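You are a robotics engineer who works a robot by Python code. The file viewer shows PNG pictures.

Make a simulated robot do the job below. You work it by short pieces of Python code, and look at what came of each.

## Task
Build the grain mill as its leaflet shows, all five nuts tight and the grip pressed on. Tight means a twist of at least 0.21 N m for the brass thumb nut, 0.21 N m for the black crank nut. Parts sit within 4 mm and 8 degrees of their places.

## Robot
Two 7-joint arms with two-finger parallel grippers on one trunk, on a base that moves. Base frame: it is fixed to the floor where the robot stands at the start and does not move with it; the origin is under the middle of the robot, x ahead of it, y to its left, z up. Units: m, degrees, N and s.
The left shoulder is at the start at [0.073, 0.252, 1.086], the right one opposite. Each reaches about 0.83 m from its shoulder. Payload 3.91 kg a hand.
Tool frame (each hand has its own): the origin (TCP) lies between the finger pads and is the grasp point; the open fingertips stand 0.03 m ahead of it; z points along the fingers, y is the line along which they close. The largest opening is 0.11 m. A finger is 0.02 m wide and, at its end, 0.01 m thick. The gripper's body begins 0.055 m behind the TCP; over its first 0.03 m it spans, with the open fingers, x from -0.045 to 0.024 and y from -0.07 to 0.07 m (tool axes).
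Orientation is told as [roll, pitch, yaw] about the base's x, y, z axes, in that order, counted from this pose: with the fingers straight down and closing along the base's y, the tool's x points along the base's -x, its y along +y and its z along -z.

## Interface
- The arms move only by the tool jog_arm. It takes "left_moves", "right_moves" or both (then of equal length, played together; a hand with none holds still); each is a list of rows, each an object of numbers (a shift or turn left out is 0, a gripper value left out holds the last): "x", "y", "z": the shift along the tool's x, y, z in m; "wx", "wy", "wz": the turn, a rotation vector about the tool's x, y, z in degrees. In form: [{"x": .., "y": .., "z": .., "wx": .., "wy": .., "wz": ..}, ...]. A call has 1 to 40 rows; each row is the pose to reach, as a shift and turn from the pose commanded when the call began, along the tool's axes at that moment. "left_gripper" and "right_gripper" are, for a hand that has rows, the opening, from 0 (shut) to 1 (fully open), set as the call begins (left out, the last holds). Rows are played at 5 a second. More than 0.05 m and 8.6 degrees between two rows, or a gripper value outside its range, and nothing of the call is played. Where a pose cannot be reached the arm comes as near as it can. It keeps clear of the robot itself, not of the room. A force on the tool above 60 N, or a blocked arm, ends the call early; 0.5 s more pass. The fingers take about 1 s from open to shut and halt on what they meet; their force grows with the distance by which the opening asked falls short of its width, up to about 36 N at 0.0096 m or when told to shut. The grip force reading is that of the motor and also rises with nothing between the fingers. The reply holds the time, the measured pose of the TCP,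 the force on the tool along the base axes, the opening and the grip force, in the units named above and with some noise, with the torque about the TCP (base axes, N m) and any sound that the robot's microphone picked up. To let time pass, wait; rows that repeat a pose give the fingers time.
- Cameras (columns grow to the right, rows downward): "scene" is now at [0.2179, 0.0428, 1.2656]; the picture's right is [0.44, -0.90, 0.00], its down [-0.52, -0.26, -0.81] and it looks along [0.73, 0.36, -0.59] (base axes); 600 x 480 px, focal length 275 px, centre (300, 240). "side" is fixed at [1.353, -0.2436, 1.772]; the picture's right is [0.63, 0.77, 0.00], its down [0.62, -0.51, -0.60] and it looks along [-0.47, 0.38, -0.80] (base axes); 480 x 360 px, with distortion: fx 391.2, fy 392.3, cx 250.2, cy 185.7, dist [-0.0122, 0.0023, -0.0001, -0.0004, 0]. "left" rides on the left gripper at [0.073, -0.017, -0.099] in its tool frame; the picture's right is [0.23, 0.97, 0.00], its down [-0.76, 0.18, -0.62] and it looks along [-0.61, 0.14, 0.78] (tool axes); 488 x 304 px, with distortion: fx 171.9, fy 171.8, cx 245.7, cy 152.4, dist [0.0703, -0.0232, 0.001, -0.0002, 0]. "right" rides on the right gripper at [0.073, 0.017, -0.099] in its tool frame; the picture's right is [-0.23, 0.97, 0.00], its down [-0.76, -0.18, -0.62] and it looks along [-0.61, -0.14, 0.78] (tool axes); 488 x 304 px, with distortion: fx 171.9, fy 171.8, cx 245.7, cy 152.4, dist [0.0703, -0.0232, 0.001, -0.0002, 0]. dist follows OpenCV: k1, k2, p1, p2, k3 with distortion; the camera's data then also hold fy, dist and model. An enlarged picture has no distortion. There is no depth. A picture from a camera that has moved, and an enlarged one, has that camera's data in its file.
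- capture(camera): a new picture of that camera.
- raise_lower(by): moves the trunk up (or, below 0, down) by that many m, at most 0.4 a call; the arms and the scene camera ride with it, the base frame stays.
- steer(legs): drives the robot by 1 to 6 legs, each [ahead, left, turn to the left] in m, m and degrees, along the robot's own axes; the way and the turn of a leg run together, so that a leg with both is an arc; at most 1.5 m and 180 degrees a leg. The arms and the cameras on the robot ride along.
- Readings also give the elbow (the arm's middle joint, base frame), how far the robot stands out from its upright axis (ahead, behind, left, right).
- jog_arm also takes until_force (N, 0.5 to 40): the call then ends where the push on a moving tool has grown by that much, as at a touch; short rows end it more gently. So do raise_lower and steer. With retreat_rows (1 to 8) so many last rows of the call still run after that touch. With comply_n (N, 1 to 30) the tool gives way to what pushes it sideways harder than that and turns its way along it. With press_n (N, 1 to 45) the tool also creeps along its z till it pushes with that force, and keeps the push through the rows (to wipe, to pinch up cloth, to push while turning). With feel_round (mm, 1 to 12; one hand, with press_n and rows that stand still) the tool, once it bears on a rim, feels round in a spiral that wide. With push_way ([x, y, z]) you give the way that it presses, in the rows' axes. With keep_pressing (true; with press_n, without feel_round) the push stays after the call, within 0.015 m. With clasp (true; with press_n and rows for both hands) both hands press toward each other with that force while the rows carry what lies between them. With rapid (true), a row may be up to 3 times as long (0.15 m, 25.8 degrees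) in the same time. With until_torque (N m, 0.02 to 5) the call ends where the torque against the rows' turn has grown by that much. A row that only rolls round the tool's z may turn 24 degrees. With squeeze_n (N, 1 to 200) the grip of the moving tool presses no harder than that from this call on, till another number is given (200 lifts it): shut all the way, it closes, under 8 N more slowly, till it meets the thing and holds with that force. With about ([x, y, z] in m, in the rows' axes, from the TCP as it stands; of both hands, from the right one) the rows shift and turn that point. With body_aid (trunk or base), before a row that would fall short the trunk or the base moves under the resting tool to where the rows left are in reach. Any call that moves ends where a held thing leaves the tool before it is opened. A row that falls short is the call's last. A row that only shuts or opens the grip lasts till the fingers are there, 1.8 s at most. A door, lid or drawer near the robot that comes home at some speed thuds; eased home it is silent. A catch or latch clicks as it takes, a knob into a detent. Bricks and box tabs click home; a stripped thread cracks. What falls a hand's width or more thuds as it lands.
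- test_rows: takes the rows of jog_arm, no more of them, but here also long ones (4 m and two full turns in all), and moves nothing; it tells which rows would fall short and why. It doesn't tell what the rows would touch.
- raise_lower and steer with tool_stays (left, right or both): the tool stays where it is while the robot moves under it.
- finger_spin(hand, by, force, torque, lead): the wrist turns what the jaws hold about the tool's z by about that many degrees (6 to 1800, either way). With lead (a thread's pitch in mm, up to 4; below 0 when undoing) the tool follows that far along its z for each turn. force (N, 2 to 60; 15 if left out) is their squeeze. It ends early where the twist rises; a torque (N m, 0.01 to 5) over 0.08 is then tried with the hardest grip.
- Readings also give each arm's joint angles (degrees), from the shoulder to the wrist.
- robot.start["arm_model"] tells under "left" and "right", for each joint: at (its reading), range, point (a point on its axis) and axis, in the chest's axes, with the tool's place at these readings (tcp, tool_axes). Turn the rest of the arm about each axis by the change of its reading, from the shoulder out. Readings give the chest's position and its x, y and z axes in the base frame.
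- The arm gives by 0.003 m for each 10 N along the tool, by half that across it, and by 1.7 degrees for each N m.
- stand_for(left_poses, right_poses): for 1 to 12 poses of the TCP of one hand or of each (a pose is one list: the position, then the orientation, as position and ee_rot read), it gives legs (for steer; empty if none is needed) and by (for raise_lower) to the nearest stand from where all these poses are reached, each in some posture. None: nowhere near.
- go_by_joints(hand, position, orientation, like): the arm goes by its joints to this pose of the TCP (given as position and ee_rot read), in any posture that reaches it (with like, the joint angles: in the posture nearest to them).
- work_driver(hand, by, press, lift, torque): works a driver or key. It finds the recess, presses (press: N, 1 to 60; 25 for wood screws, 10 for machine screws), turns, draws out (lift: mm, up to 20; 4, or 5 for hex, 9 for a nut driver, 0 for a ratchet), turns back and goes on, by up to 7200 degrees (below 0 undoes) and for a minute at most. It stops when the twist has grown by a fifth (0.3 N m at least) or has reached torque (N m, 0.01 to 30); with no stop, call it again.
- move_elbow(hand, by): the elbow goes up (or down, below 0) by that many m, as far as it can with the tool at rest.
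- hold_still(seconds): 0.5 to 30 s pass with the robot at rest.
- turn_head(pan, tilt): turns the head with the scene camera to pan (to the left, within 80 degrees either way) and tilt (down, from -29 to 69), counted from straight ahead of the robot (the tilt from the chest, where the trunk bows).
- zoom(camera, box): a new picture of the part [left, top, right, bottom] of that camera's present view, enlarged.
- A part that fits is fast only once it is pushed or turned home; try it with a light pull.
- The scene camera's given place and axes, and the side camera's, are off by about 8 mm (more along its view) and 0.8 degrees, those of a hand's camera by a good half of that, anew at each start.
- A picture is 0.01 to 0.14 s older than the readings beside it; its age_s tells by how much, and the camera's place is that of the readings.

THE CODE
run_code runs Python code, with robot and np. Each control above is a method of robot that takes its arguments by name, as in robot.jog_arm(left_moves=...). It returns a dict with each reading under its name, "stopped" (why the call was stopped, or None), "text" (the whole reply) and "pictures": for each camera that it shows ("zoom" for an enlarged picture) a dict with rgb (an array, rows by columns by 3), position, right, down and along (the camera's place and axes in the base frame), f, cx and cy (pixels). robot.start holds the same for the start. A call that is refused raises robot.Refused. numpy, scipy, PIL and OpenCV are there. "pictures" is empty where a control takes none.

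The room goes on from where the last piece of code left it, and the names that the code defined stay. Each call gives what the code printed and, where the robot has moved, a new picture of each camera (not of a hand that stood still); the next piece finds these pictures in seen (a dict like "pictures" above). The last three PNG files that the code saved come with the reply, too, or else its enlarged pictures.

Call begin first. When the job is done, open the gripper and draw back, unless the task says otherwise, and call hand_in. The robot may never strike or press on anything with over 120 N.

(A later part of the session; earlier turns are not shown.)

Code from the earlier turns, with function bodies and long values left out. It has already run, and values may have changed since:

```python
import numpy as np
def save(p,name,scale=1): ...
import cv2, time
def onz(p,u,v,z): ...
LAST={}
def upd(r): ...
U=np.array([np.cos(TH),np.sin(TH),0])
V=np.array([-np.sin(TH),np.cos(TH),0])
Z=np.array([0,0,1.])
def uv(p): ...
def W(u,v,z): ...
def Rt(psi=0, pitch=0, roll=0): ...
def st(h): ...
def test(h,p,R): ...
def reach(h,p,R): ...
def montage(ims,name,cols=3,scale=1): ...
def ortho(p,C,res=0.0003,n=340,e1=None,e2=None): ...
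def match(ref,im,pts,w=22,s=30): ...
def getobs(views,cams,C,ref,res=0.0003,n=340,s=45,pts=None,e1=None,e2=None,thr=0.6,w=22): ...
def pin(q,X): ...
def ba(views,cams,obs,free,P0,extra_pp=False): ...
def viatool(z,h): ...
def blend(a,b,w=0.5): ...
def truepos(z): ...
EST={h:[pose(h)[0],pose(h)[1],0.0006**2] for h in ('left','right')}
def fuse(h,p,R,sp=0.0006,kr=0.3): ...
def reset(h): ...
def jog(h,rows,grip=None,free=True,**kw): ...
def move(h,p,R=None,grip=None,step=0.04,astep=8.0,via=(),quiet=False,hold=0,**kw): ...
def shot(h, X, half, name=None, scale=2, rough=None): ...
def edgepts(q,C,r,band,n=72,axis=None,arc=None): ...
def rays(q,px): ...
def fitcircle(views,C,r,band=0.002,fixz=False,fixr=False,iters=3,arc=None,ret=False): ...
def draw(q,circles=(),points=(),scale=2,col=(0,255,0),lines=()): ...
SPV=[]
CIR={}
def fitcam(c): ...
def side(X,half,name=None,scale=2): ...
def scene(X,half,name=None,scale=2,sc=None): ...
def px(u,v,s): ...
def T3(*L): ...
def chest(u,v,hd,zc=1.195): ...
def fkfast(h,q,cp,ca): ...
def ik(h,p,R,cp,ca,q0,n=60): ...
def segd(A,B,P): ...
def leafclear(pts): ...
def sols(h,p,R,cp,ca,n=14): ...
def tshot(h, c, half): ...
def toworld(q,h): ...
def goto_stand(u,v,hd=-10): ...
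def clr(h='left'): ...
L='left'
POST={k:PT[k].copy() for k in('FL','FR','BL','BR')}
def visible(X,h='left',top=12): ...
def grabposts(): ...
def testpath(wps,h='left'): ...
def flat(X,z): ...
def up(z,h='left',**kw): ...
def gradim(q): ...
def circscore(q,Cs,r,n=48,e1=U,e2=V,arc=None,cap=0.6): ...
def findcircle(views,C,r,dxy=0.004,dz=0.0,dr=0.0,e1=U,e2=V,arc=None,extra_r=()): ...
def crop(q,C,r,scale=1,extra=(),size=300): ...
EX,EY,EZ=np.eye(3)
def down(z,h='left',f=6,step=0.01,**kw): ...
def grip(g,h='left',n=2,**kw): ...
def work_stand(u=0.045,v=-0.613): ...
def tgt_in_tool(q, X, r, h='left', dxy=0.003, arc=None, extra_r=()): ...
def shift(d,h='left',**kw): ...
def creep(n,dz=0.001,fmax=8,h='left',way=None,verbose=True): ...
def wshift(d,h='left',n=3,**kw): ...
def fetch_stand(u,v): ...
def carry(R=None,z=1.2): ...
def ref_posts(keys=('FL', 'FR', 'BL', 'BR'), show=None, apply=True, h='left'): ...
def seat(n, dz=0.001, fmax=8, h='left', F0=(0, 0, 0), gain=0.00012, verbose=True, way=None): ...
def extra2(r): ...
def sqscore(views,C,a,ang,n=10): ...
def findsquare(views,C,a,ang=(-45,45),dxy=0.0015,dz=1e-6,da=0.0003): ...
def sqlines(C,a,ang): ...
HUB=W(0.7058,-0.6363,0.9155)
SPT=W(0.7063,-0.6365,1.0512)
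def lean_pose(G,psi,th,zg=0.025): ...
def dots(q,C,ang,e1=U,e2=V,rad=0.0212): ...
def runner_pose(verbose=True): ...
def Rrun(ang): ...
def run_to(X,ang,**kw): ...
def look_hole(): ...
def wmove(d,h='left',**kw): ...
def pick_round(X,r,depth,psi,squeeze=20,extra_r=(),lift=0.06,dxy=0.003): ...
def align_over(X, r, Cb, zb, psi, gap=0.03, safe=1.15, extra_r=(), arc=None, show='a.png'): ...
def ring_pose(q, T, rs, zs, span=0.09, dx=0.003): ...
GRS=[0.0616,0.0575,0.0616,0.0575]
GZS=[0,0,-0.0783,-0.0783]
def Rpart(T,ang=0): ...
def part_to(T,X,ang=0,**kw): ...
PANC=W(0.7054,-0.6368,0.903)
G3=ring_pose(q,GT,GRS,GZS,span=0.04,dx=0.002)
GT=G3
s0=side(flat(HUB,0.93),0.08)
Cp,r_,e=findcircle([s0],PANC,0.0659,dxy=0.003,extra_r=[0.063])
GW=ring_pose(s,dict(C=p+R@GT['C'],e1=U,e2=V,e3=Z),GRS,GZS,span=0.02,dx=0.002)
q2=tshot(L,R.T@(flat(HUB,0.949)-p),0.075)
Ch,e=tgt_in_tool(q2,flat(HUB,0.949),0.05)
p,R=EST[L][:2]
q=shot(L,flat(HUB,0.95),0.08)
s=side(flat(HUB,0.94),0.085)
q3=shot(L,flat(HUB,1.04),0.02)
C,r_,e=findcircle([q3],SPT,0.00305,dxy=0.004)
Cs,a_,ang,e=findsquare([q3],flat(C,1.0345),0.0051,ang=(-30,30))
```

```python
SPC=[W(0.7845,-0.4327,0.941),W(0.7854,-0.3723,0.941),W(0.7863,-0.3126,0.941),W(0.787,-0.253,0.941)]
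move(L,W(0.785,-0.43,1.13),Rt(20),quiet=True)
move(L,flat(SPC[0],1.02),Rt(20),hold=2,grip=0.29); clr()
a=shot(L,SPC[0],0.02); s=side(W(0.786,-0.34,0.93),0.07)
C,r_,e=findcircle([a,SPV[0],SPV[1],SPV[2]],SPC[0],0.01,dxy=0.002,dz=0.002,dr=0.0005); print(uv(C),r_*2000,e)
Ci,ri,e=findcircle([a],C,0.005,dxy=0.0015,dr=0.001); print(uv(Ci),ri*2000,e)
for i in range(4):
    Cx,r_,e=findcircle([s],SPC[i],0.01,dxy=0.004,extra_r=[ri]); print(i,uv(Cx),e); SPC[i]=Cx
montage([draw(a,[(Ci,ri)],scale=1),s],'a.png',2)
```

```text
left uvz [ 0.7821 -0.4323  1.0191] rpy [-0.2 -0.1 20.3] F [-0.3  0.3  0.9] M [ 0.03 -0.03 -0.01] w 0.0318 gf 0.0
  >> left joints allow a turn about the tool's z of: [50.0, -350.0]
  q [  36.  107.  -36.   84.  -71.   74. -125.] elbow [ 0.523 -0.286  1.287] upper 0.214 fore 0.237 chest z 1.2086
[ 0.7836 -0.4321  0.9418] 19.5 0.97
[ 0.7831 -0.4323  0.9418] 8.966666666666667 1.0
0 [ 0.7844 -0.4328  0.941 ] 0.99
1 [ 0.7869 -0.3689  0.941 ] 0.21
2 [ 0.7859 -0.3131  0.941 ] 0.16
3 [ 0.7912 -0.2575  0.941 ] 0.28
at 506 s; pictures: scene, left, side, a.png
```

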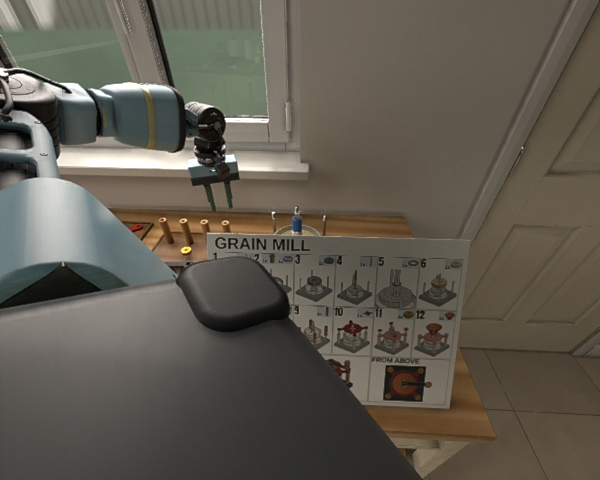

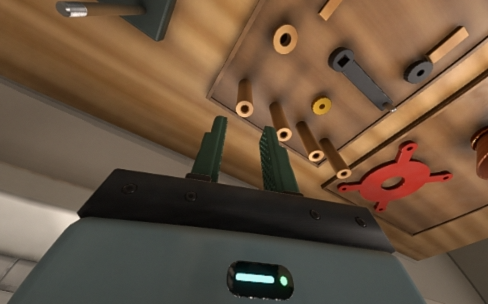

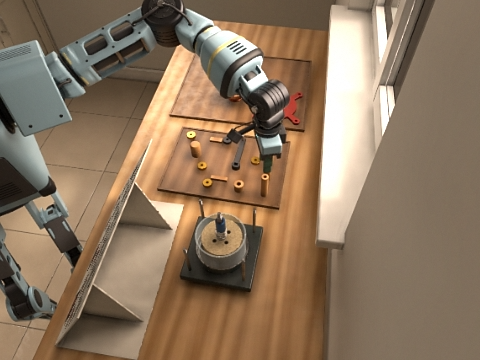

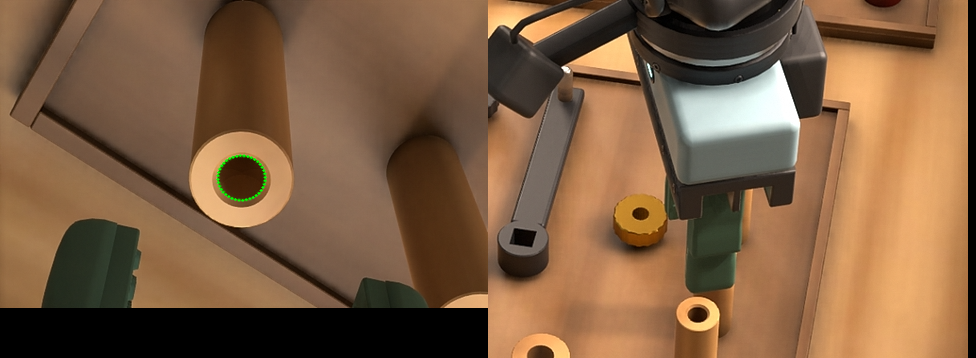

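```python
SPC=[W(0.7838,-0.4324,0.9418),W(0.7850,-0.3723,0.9418),W(0.7860,-0.3126,0.9418),W(0.787,-0.253,0.9418)]
Ct=pick_round(SPC[0],0.00975,0.022,20,squeeze=15,extra_r=[0.0055],lift=0.05)
zb=Ct[2]+0.0838
def foot(Ct,zb,r):
    q=tshot(L,[0,0,zb-0.01],0.02); Cb,r_,e=findcircle([q],[Ct[0],Ct[1],zb-0.0003],r,dxy=0.0025,e1=EX,e2=EY,arc=(-85,85)); print('foot',Cb*1000,e); return Cb,e
Cb,e=foot(Ct,zb,0.01)
q=align_over(POST['BR'],0.00305,Cb,zb,0,gap=0.03,safe=1.17,show='b.png'); clr()
save(q,'b.png')
```

```text
above [ 0.7902  1.3728 38.3152] 0.91
round [0.7143 0.4098 7.4699] 0.91 [ 0.7839 -0.4313  0.9493]
left uvz [ 0.7846 -0.431   0.9482] rpy [-0.2 -0.1 20.3] F [ 0.7 -0.1 -0.9] M [-0.02  0.05  0.01] w 0.0181 gf 13.9
  >> left joints allow a turn about the tool's z of: [40.0, -360.0]
left uvz [ 0.7844 -0.4311  0.9986] rpy [-0.1 -0.1 20.3] F [ 0.9  0.8 -0.6] M [-0.01 -0.02  0.01] w 0.0181 gf 13.2
  >> left joints allow a turn about the tool's z of: [40.0, -350.0]
held [0.7    0.1    7.4699] 0.82
foot [ 0.2833  0.4167 90.9699] 0.98
target [  1.6248  -1.1468 121.0808] 0.42 d [ 1.3946 -1.526 ]
Traceback (most recent call last):
  File "code91", line 7, in <module>
    q=align_over(POST['BR'],0.00305,Cb,zb,0,gap=0.03,safe=1.17,show='b.png'); clr()
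  File "code78", line 9, in align_over
    if e<0.5: save(q,show); raise RuntimeError('target not found')
                            ^^^^^^^^^^^^^^^^^^^^^^^^^^^^^^^^^^^^^^
RuntimeError: target not found
at 520 s; pictures: scene, left, side, a.png, b.png
```

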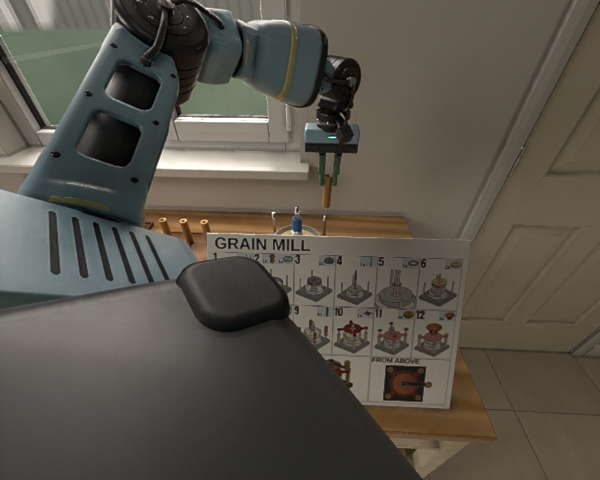

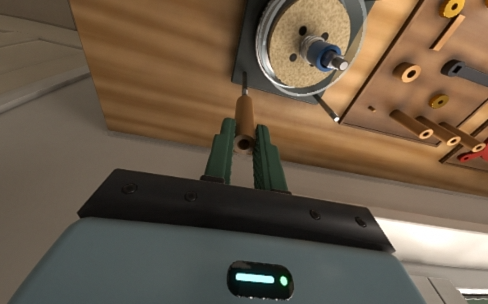

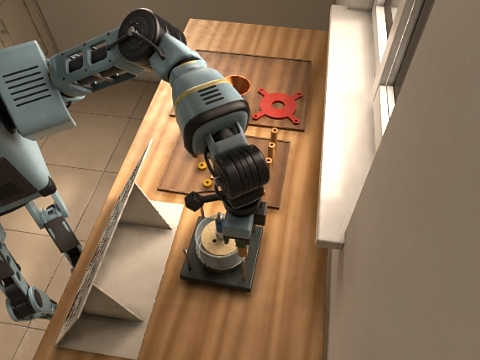

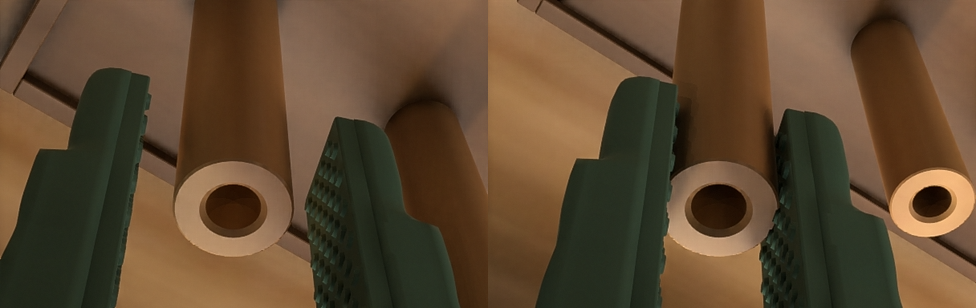

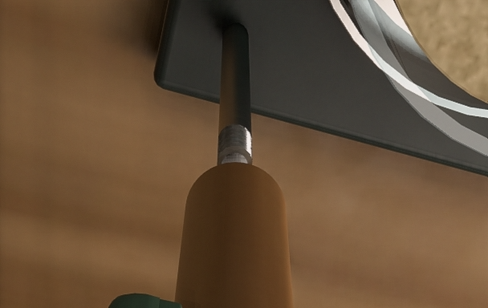

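```python
q=align_over(POST['BR'],0.00305,Cb,zb,0,gap=0.05,safe=1.13,show='b.png'); clr()
def slide_on(X,zb,zend,f=3):
    move(L,flat(EST[L][0],X[2]+zb+0.004),step=0.012,until_force=3,quiet=True)
    r=wmove(-Z*0.014,step=0.002,until_force=f,quiet=True)
    if not r['stopped']: r=down(zend+zb-0.003,f=f+1.5,step=0.006,quiet=True)
    st(L); print('bottom at',round(EST[L][0][2]-zb,4)); return r
r=slide_on(POST['BR'],zb,0.8764); clr()
montage([q,side(flat(POST['BR'],0.92),0.07)],'a.png',2)
```

```text
target [  0.4696   1.7764 140.9659] 1.0 d [0.2747 1.4039]
target [  0.3695  -0.3023 141.091 ] 1.0 d [ 0.1743 -0.6619]
  q [ -22.  134.   22.   70.  -49.   78. -129.] elbow [ 0.564 -0.485  1.364] upper 0.2 fore 0.254 chest z 1.2094
STOPPED: stopped in row 15 (left hand): the force on the tool changed by as much as was asked; the commanded pose now lies on the row's line, as far along as the tool got
left uvz [ 0.772  -0.7059  0.9855] rpy [0.1 0.1 0.2] F [0.3 0.7 0.2] M [ 0.04 -0.01  0.  ] w 0.0181 gf 14.3
bottom at 0.8942
  q [ -36.  132.   21.   74.  -52.   61. -127.] elbow [ 0.588 -0.5    1.31 ] upper 0.166 fore 0.199 chest z 1.2095
at 531 s; pictures: scene, left, side, a.png
```

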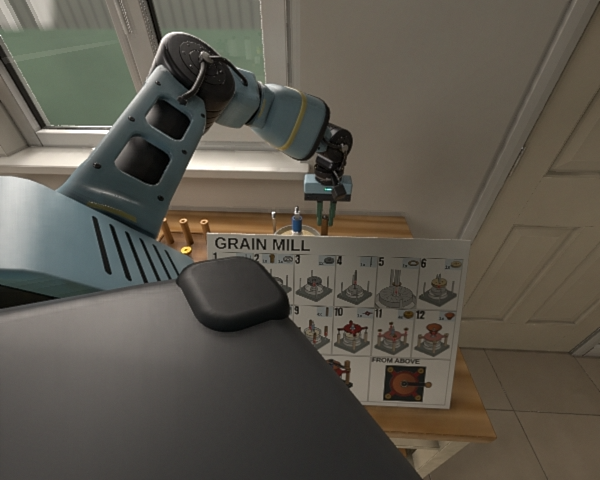

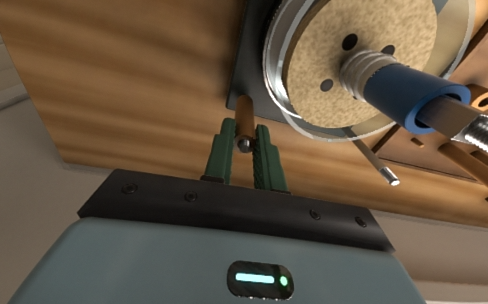

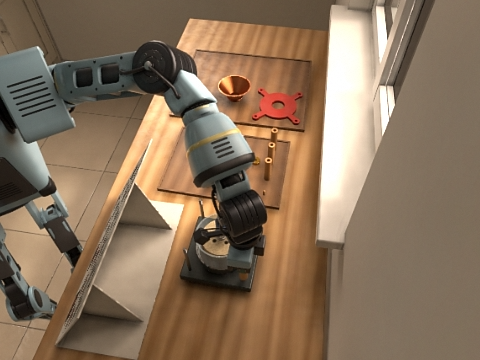

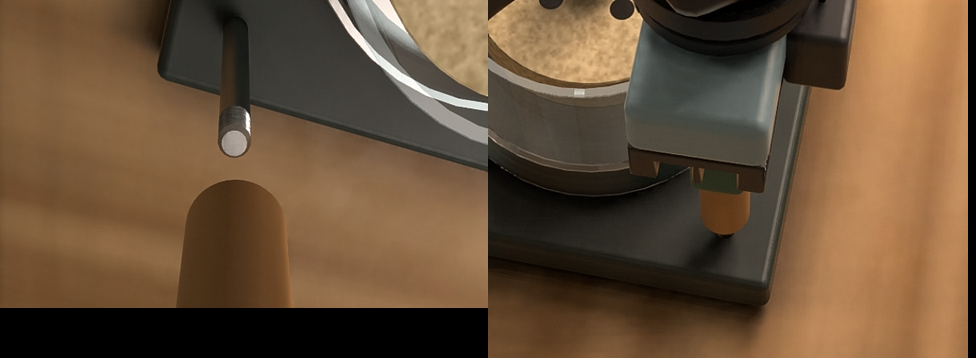

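```python
def finish_down(zend,zb,f=5,tries=5):
    for i in range(tries):
        r=down(zend+zb-0.003,f=f,step=0.003,quiet=True); b=EST[L][0][2]-zb; print('  bottom at',round(b,4),'F',np.round(uv(LAST['left_contact_force']),1))
        if b<zend+0.0018: return True
        seat(2,fmax=8,verbose=False)
    return False
ok=finish_down(0.8764,zb)
if ok:
    grip(0.27); up(1.10,step=0.025,hold=1)
    q=shot(L,flat(POST['BR'],0.95),0.03); save(q,'a.png')
```

```text
STOPPED: stopped in row 7 (left hand): the force on the tool changed by as much as was asked; the commanded pose now lies on the row's line, as far along as the tool got
  bottom at 0.8748 F [-3.2  1.   2.2]
left uvz [ 0.773  -0.7064  0.9656] rpy [0.1 0.2 0.2] F [-0.5  0.7 -0.1] M [-0.01 -0.04  0.02] w 0.03 gf 0.1
  >> left joints allow a turn about the tool's z of: [50.0, -310.0]
at 536 s; pictures: scene, left, side, a.png
```

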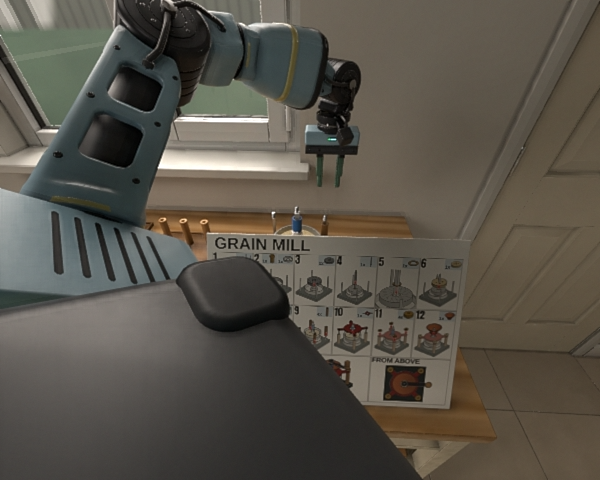

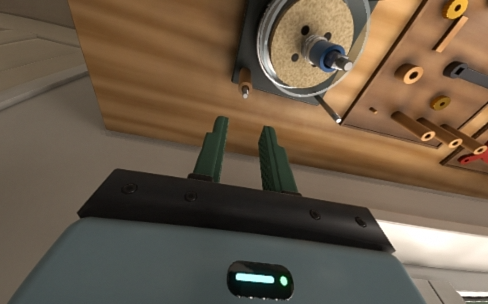

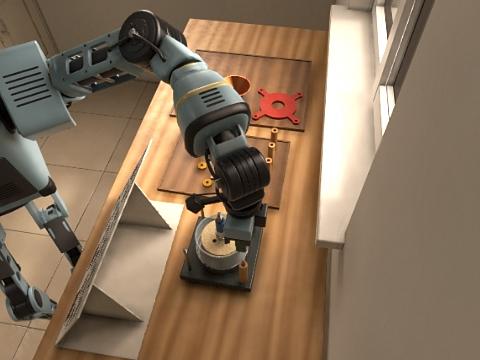

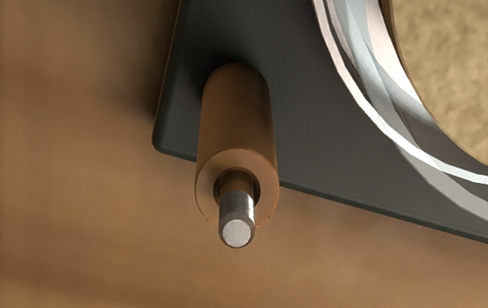

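```python
def do_spacer(X,key,psi):
    move(L,flat(X,1.12),Rt(20),via=[(flat(EST[L][0],1.12),EST[L][1])],grip=0.29,quiet=True)
    move(L,flat(X,1.0),quiet=True,step=0.03)
    Ct=pick_round(X,0.00975,0.022,20,squeeze=15,extra_r=[0.0055],lift=0.05)
    zb=Ct[2]+0.0838
    Cb,e=foot(Ct,zb,0.01)
    if e<0.6: Cb=Ct
    up(1.17,step=0.03)
    if key[0]=='F': move(L,W(0.70,-0.50,1.17),Rt(psi),quiet=True)
    q=align_over(POST[key],0.00305,Cb,zb,psi,gap=0.05,safe=1.17,show='b.png'); clr()
    r=slide_on(POST[key],zb,0.8755); clr()
    b=EST[L][0][2]-zb
    if b>0.975: print('not on the post'); return zb
    if b<0.8773 or finish_down(0.8755,zb):
        grip(0.27); up(1.11,step=0.025,hold=1)
        save(shot(L,flat(POST[key],0.95),0.03),'a.png')
    return zb
zb=do_spacer(SPC[1],'BL',0)
```

```text
above [ 0.7169 -0.1054 37.999 ] 0.92
round [-0.6944 -0.1279  8.1969] 0.94 [ 0.7851 -0.3723  0.95  ]
left uvz [ 0.784  -0.3717  0.9509] rpy [-0.1 -0.3 19.8] F [-0.5 -0.4  0. ] M [-0.04  0.02  0.  ] w 0.0181 gf 13.4
  >> left joints allow a turn about the tool's z of: [40.0, -360.0]
left uvz [ 0.7831 -0.3722  0.9997] rpy [-0.1 -0.3 19.8] F [-0.2  0.5 -0.3] M [-0.01  0.02 -0.03] w 0.0181 gf 13.2
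  >> left joints allow a turn about the tool's z of: [40.0, -360.0]
held [-0.4    -0.1     8.1969] 0.77
foot [-0.7167  0.     91.6969] 0.97
target [ -0.8589  -0.2466 141.7114] 1.0 d [-0.0537 -0.2909]
  q [   2.  119.    5.   82.  -60.   81. -134.] elbow [ 0.546 -0.367  1.349] upper 0.211 fore 0.257 chest z 1.2075
STOPPED: stopped in row 18 (left hand): the force on the tool changed by as much as was asked; the commanded pose now lies on the row's line, as far along as the tool got
left uvz [ 0.7755 -0.5697  0.972 ] rpy [-0.2  0.4 -0. ] F [-3.5  0.  -1.2] M [-0.03  0.03  0.  ] w 0.0181 gf 13.8
bottom at 0.88
  q [ -16.  114.    6.   85.  -65.   62. -132.] elbow [ 0.573 -0.379  1.294] upper 0.178 fore 0.191 chest z 1.2075
STOPPED: stopped in row 3 (left hand): the force on the tool changed by as much as was asked; the commanded pose now lies on the row's line, as far along as the tool got
  bottom at 0.8762 F [-3.1 -0.4  0.7]
left uvz [ 0.777  -0.5688  0.9681] rpy [-0.2  0.4 -0. ] F [ 0.1 -1.6  0.2] M [0.01 0.01 0.01] w 0.0299 gf 0.1
  >> left joints allow a turn about the tool's z of: [40.0, -340.0]
at 565 s; pictures: scene, left, side, a.png
```

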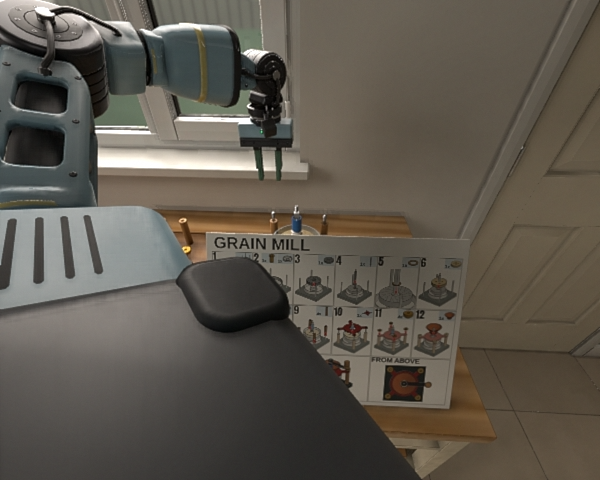

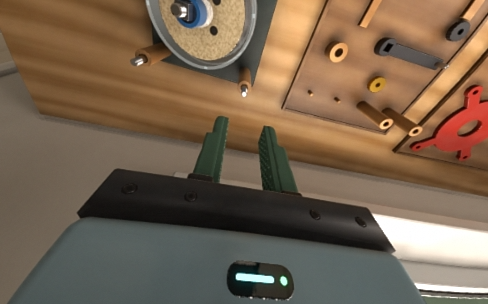

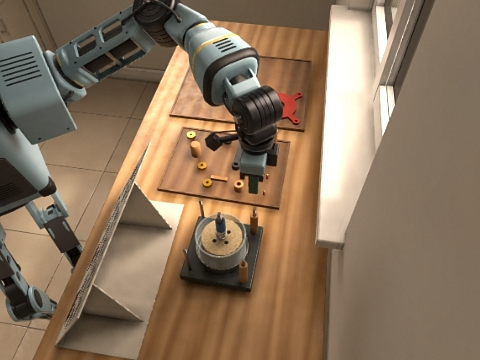

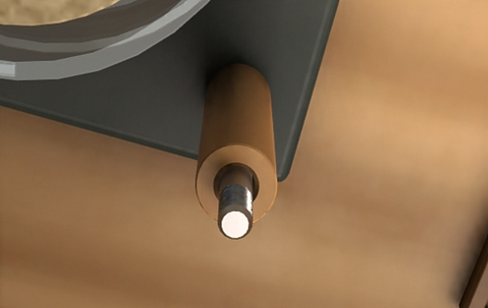

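```python
print(testpath([(flat(POST['FR'],1.17),Rt(90)),(flat(POST['FR'],0.965),Rt(90))]))
print(testpath([(flat(SPC[2],1.12),Rt(20)),(flat(SPC[2],0.945),Rt(20))]))
zb=do_spacer(SPC[2],'FR',90)
```

```text
every row is in reach
every row is in reach
above [-1.121  -0.1429 37.8314] 0.94
round [0.506  0.6684 8.0977] 0.92 [ 0.7864 -0.3124  0.9499]
left uvz [ 0.7858 -0.3122  0.95  ] rpy [-0.1 -0.1 20. ] F [-0.7 -0.2  0.3] M [-0.01 -0.01 -0.01] w 0.0183 gf 13.6
  >> left joints allow a turn about the tool's z of: [30.0, -360.0]
left uvz [ 0.787  -0.3124  0.9992] rpy [-0.1 -0.1 20. ] F [-0.6 -0.2 -0.3] M [-0.01  0.01  0.  ] w 0.0183 gf 13.5
  >> left joints allow a turn about the tool's z of: [30.0, -360.0]
held [0.2    0.1    8.0977] 0.8
foot [-0.1167  0.5167 91.5977] 0.96
target [ -1.5015   0.2358 142.6512] 0.8 d [-1.2945 -0.2357]
target [ -0.5919   0.0377 142.4967] 0.81 d [-0.3592 -0.421 ]
  q [ -2. 132.  15. 105. -54.  70. -17.] elbow [ 0.531 -0.424  1.402] upper 0.226 fore 0.235 chest z 1.2073
STOPPED: stopped in row 18 (left hand): the force on the tool changed by as much as was asked; the commanded pose now lies on the row's line, as far along as the tool got
left uvz [ 0.6366 -0.7011  0.9681] rpy [ 0.1  0.2 90. ] F [ 0.4 -0.1  0.4] M [ 0.02 -0.02  0.03] w 0.0183 gf 13.8
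bottom at 0.8762
  q [-22. 132.  12. 108. -66.  49. -10.] elbow [ 0.57  -0.469  1.35 ] upper 0.192 fore 0.124 chest z 1.2073
left uvz [ 0.6373 -0.7012  0.968 ] rpy [ 0.1  0.2 90. ] F [-1.4 -0.5  0.4] M [-0.01  0.05 -0.01] w 0.03 gf 0.1
  >> left joints allow a turn about the tool's z of: [160.0, -190.0]
at 595 s; pictures: scene, left, side, a.png
```

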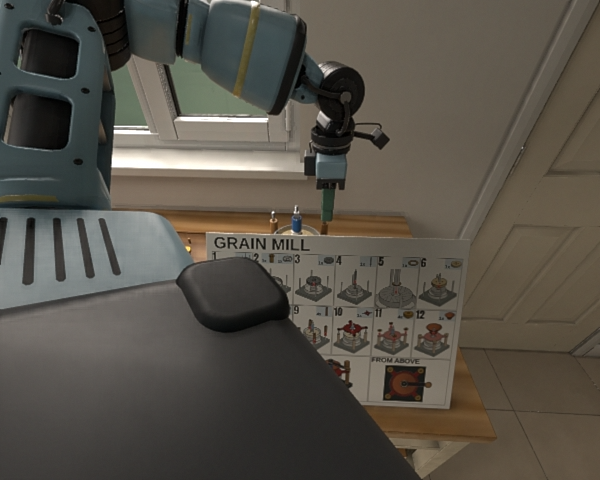

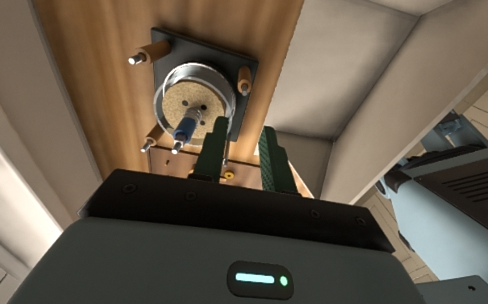

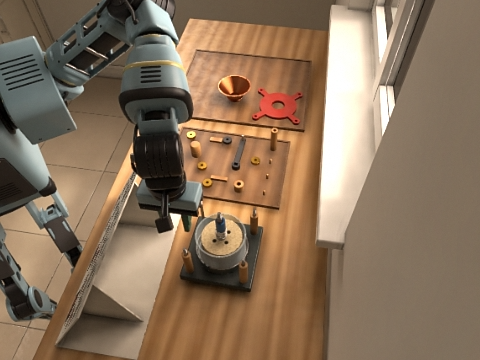

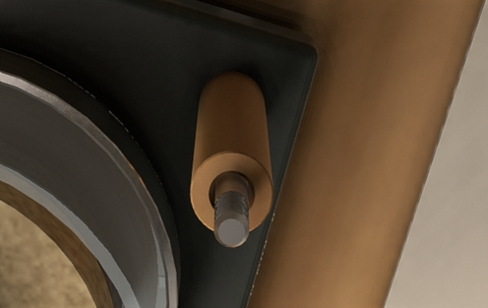

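```python
move(L,W(0.70,-0.52,1.13),Rt(60),via=[(flat(EST[L][0],1.13),EST[L][1])],quiet=True)
print(testpath([(flat(SPC[3],1.12),Rt(20)),(flat(SPC[3],0.945),Rt(20))]))
print(testpath([(flat(POST['FL'],1.17),Rt(90)),(flat(POST['FL'],0.965),Rt(90))]))
zb=do_spacer(SPC[3],'FL',90)
```

```text
every row is in reach
every row is in reach
above [-0.6779  0.1694 38.5532] 0.82
round [-1.2763  0.2509  8.0035] 0.94 [ 0.7873 -0.2528  0.9498]
left uvz [ 0.7868 -0.253   0.9499] rpy [ 0.2 -0.2 20.1] F [-0.1  0.3 -0.1] M [ 0.   -0.01  0.02] w 0.0176 gf 13.0
  >> left joints allow a turn about the tool's z of: [20.0, -360.0]
left uvz [ 0.7878 -0.2521  0.9999] rpy [ 0.2 -0.2 20.1] F [ 0.6  0.2 -1.2] M [-0.02  0.03 -0.02] w 0.0176 gf 14.0
  >> left joints allow a turn about the tool's z of: [20.0, -360.0]
held [-1.2     0.1     8.0035] 0.81
foot [-1.6167  0.1    91.5035] 0.98
target [ -1.185    0.4746 141.7571] 0.79 d [0.4578 0.4007]
target [ -1.217    0.5015 141.7712] 0.8 d [0.4442 0.446 ]
  q [ 31. 124. -16. 115. -60.  75. -26.] elbow [ 0.486 -0.307  1.383] upper 0.243 fore 0.234 chest z 1.2078
STOPPED: stopped in row 18 (left hand): the force on the tool changed by as much as was asked; the commanded pose now lies on the row's line, as far along as the tool got
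left uvz [ 0.6398 -0.5661  0.9671] rpy [ 0.1  0.1 90. ] F [1.  0.4 0.3] M [ 0.01 -0.03  0.03] w 0.0176 gf 13.3
bottom at 0.8753
  q [ 15. 113. -20. 119. -80.  58. -16.] elbow [ 0.538 -0.323  1.317] upper 0.211 fore 0.125 chest z 1.2077
left uvz [ 0.6404 -0.5668  0.968 ] rpy [ 0.1  0.1 90. ] F [-0.5 -0.2  0.1] M [0.01 0.01 0.02] w 0.03 gf 0.1
  >> left joints allow a turn about the tool's z of: [150.0, -220.0]
at 626 s; pictures: scene, left, side, a.png
```

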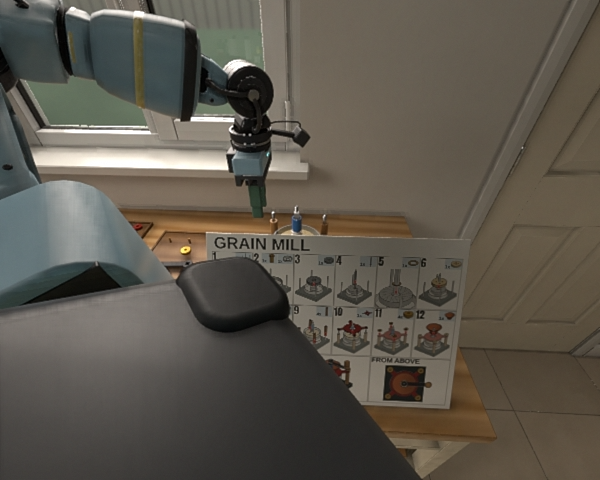

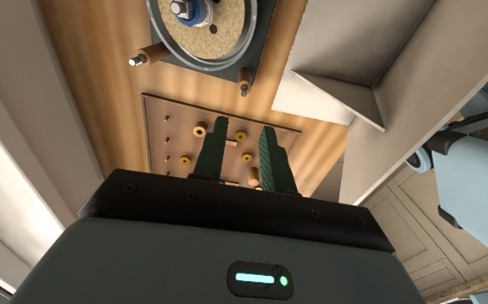

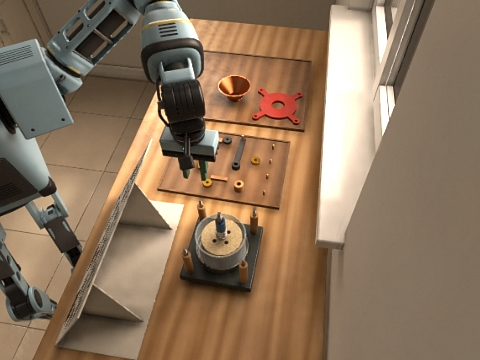

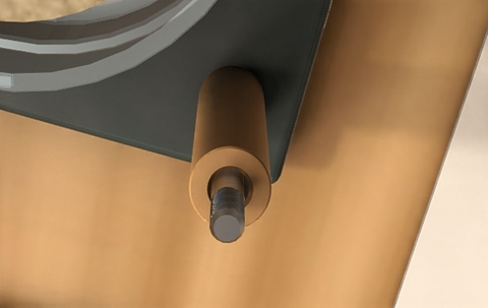

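```python
move(L,W(0.68,-0.58,1.15),Rt(45),quiet=True)
fetch_stand(0.04,-0.08)
RD=CIR['red'][0].copy(); vs=[]
for p,R in [(flat(RD,1.04)+U*0.01,Rt(0,10)),(flat(RD,1.0)-U*0.03,Rt(45,0)),(flat(RD,0.97)-V*0.05+U*0.0,Rt(80,-20))]:
    if not reach(L,p,R): print('no',test(L,p,R)); continue
    move(L,p,R,hold=2,grip=0.7); clr(); vs.append(shot(L,RD,0.11))
vs.append(side(RD,0.09))
C,r_,e=findcircle(vs,RD,0.022,dxy=0.002,dz=0.002,dr=0.0005,extra_r=[0.064]); print(uv(C),r_*2000,e); RD=C
montage(vs,'a.png',2,1.5)
```

```text
steer None (array([ 0.0405, -0.0811]), -9.0)
left uvz [ 0.7878 -0.0555  1.0394] rpy [-0.4  9.7 -0. ] F [0.4 0.7 0. ] M [ 0.03  0.02 -0.01] w 0.077 gf 0.1
  >> left joints allow a turn about the tool's z of: [30.0, -340.0]
  q [ -26.  118.   20.   67.  -53.   81. -142.] elbow [0.575 0.116 1.3  ] upper 0.601 fore 0.551 chest z 1.2092
left uvz [ 0.7509 -0.0558  0.9987] rpy [ 0.   0.  45.5] F [0.4 0.2 0.6] M [-0.01 -0.    0.01] w 0.077 gf 0.1
  >> left joints allow a turn about the tool's z of: [90.0, -280.0]
  q [-11. 116.   3.  89. -64.  63. -82.] elbow [0.559 0.149 1.316] upper 0.606 fore 0.509 chest z 1.2092
left uvz [ 0.7801 -0.1056  0.9713] rpy [  0.  -19.9  80.2] F [-0.1  0.1 -0.4] M [ 0.04 -0.02  0.  ] w 0.077 gf 0.0
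  >> left joints allow a turn about the tool's z of: [130.0, -220.0]
  q [-38. 137.  12.  73. -59.  67. -45.] elbow [0.577 0.006 1.314] upper 0.546 fore 0.417 chest z 1.2095
[ 0.7802 -0.055   0.867 ] 45.0 0.77
at 640 s; pictures: scene, right, left, side, a.png
```

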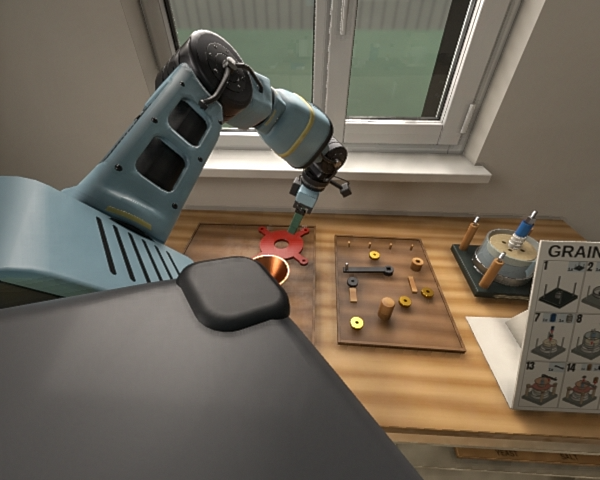

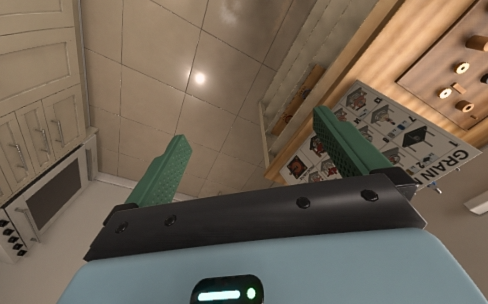

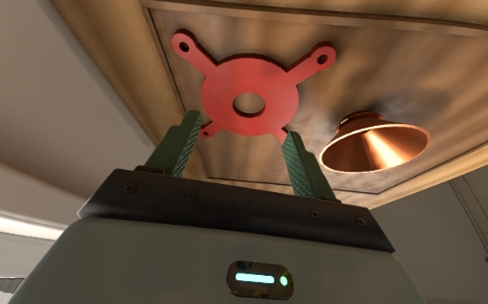

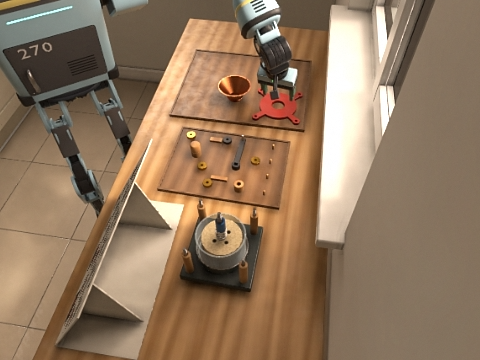

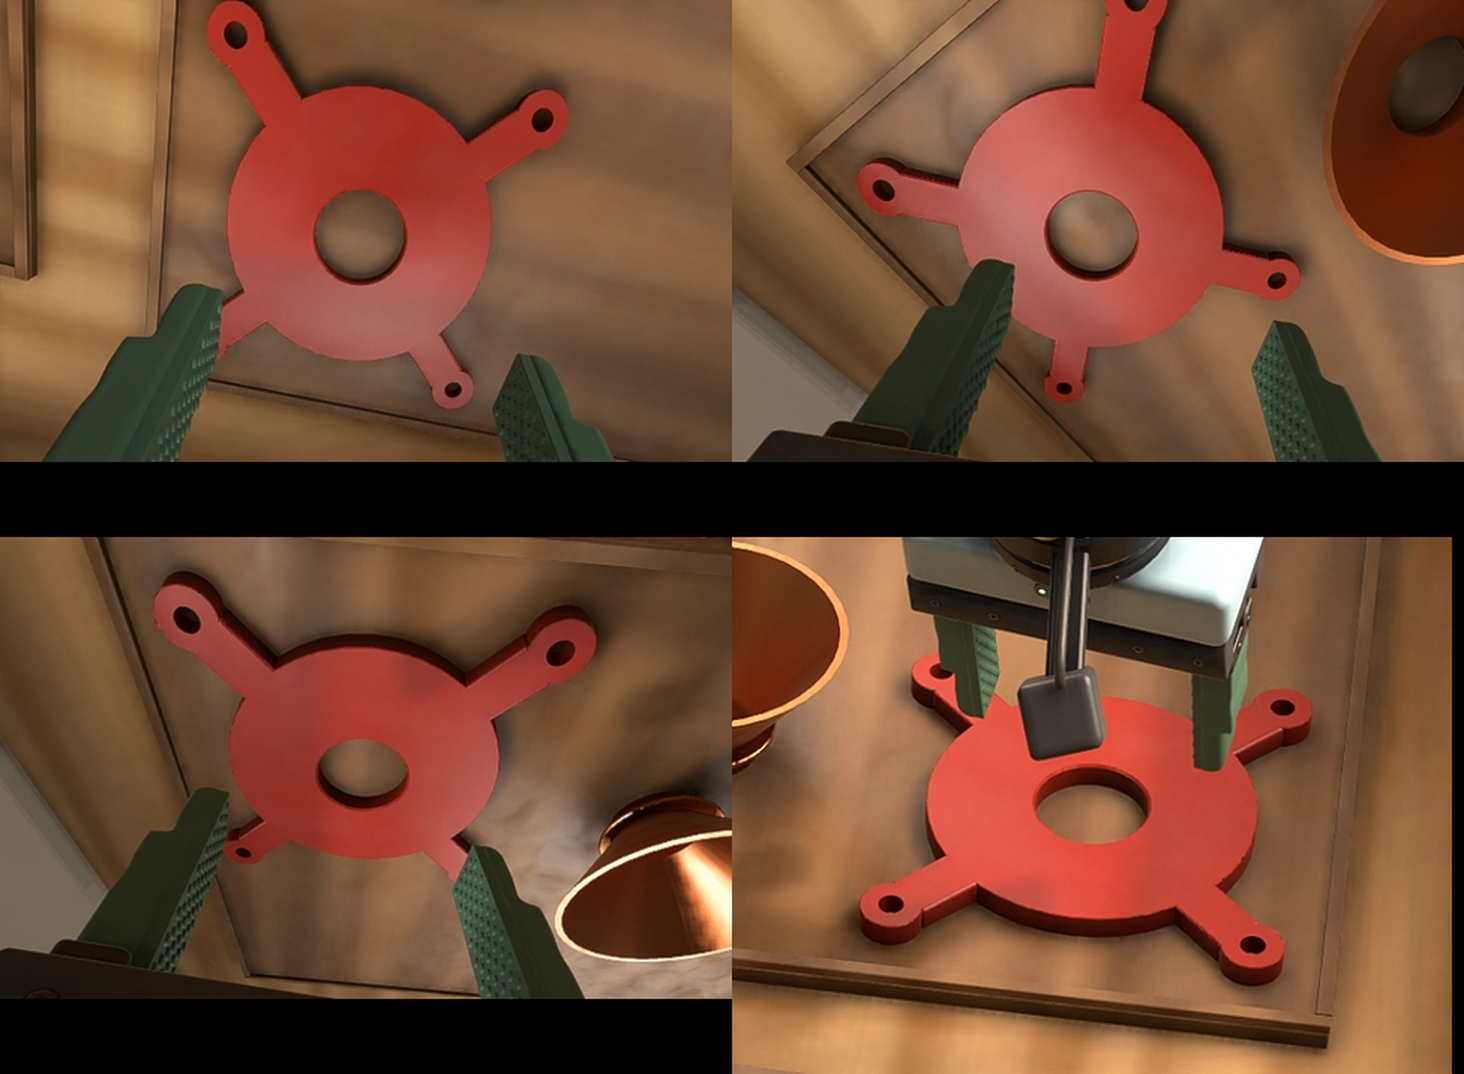

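```python
RD=flat(RD,0.8678); H={}
for k,(vi,u_,v_) in {'FR':(0,235,35),'FL':(0,542,120),'BL':(0,452,390),'BR':(1,884-732,189)}.items():
    X=onz(vs[vi],*px(u_,v_,1.5),RD[2]); C,r_,e=findcircle(vs,X,0.0047,dxy=0.002,dz=0.001,dr=0.0005); H[k]=C
    d=uv(C-RD); print(k,uv(C),round(r_*2000,1),e,'r',round(np.hypot(*d[:2])*1000,1),'ang',round(np.degrees(np.arctan2(d[1],d[0])),1))
im=ortho(vs[1],flat(RD+(H['FR']-RD)*0.8,RD[2]),0.0002,350,e1=-np.cross(Z,(RD-H['FR'])/np.linalg.norm(RD-H['FR'])),e2=-(RD-H['FR'])/np.linalg.norm(RD-H['FR']))[0]
im2=ortho(vs[2],flat(RD+(H['FR']-RD)*0.8,RD[2]),0.0002,350,e1=-np.cross(Z,(RD-H['FR'])/np.linalg.norm(RD-H['FR'])),e2=-(RD-H['FR'])/np.linalg.norm(RD-H['FR']))[0]
for I in (im,im2):
    for k in range(25,350,50): cv2.line(I,(k,0),(k,8),(0,255,0)); cv2.line(I,(0,k),(8,k),(0,255,0))
montage([im,im2],'a.png',2,1.3)
```

```text
FR [ 0.712  -0.1232  0.8673] 9.4 0.85 r 96.5 ang -135.0
FL [0.7116 0.0131 0.8664] 8.1 0.8 r 96.6 ang 135.2
BL [0.8481 0.0123 0.8683] 8.4 1.0 r 95.6 ang 44.7
BR [ 0.8486 -0.1234  0.8674] 8.4 0.8 r 96.8 ang -45.0
at 640 s; pictures: a.png
```

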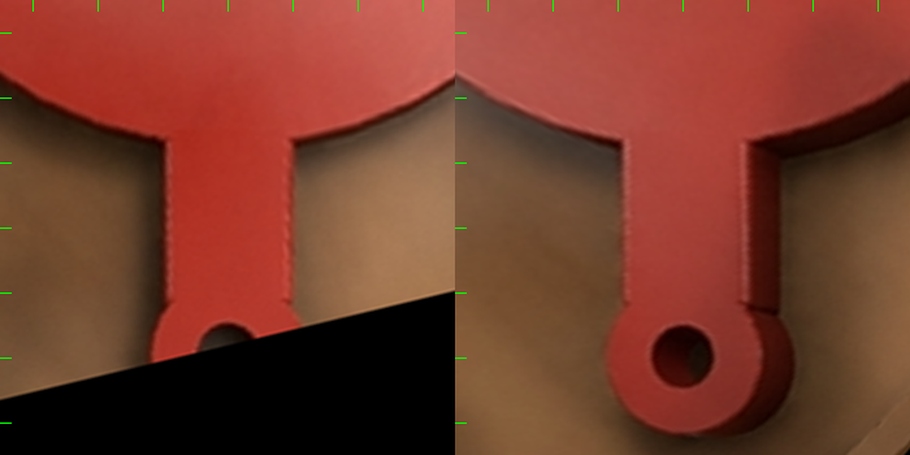

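```python
RD=W(0.7802,-0.0552,0.8675); dFR=(-U-V)/2**.5; HF=RD+dFR*0.0965; G=RD+dFR*0.0757
move(L,flat(G,0.98),Rt(45),grip=0.29,quiet=True)
move(L,flat(G,0.91),Rt(45),step=0.02,hold=2,quiet=True)
q=tshot(L,[0.01,0,0.04],0.03); Ch,e=tgt_in_tool(q,HF,0.0047,extra_r=[0.0118]); print(Ch*1000,e)
assert e>0.4
shift([Ch[0]-0.0208,Ch[1],0])
down(0.884,f=3,step=0.003); clr()
q=tshot(L,[0.01,0,0.02],0.03); Ch,e=tgt_in_tool(q,HF,0.0047,extra_r=[0.0118]); print(Ch*1000,e)
save(q,'a.png',1.5)
```

```text
[21.4572  0.1998 42.7208] 0.73
STOPPED: stopped in row 9 (left hand): the force on the tool changed by as much as was asked; the commanded pose now lies on the row's line, as far along as the tool got
left uvz [ 0.7262 -0.1079  0.8878] rpy [ 0.1  0.1 44.7] F [-0.1 -0.2  0.4] M [ 0.01  0.01 -0.03] w 0.0326 gf 0.1
  >> left joints allow a turn about the tool's z of: [100.0, -280.0] | stopped in row 9 (left hand): the force on the tool changed by as much as was asked; the commanded pose now lies on the row's line, as far along as the tool got
  q [-39. 122.  16.  88. -65.  48. -75.] elbow [0.587 0.081 1.277] upper 0.586 fore 0.445 chest z 1.2096
[20.2685 -1.0301 20.3336] 0.72
at 646 s; pictures: scene, left, side, a.png
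```

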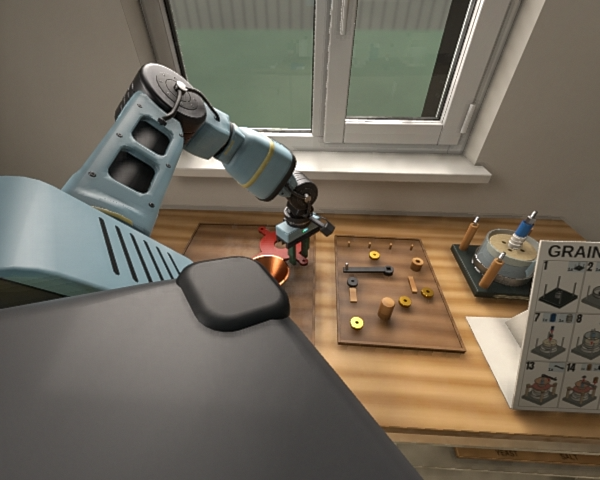

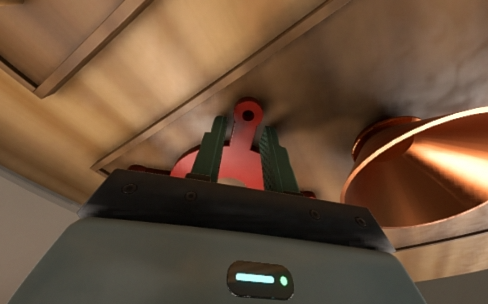

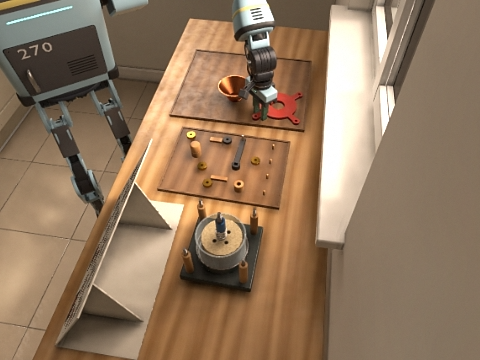

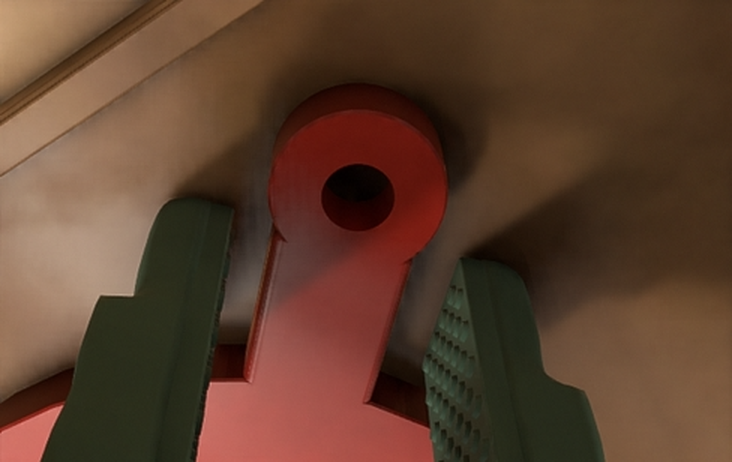

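```python
shift([-0.0003,-0.0009,-0.0005])
s0=side(RD,0.09); sc0=scene(RD,0.09)
grip(0,squeeze_n=200,n=4)
q0=tshot(L,[-0.02,0,0.02],0.075); p0,R0_=EST[L][0].copy(),EST[L][1].copy()
wmove(Z*0.02,step=0.003,hold=1); r=upd(robot.hold_still(seconds=2)); st(L)
q1=tshot(L,[-0.02,0,0.02],0.075); s1=side(RD,0.09); sc1=scene(RD,0.09)
montage([q0,q1,s1,sc1],'a.png',2)
```

```text
left uvz [ 0.7269 -0.1098  0.8883] rpy [ 0.1  0.1 44.8] F [-0.9 -0.5  0.1] M [-0.05  0.    0.03] w 0.0195 gf 36.3
  >> left joints allow a turn about the tool's z of: [100.0, -280.0]
left uvz [ 0.7265 -0.1091  0.9073] rpy [ 0.2  0.1 44.7] F [-0.   0.3 -3.7] M [-0.22  0.17  0.02] w 0.0195 gf 36.4
  >> left joints allow a turn about the tool's z of: [100.0, -280.0]
left uvz [ 0.7265 -0.1091  0.907 ] rpy [ 0.2  0.1 44.7] F [-0.5  0.5 -3.4] M [-0.19  0.2  -0.01] w 0.0195 gf 35.6
at 652 s; pictures: scene, left, side, a.png
```

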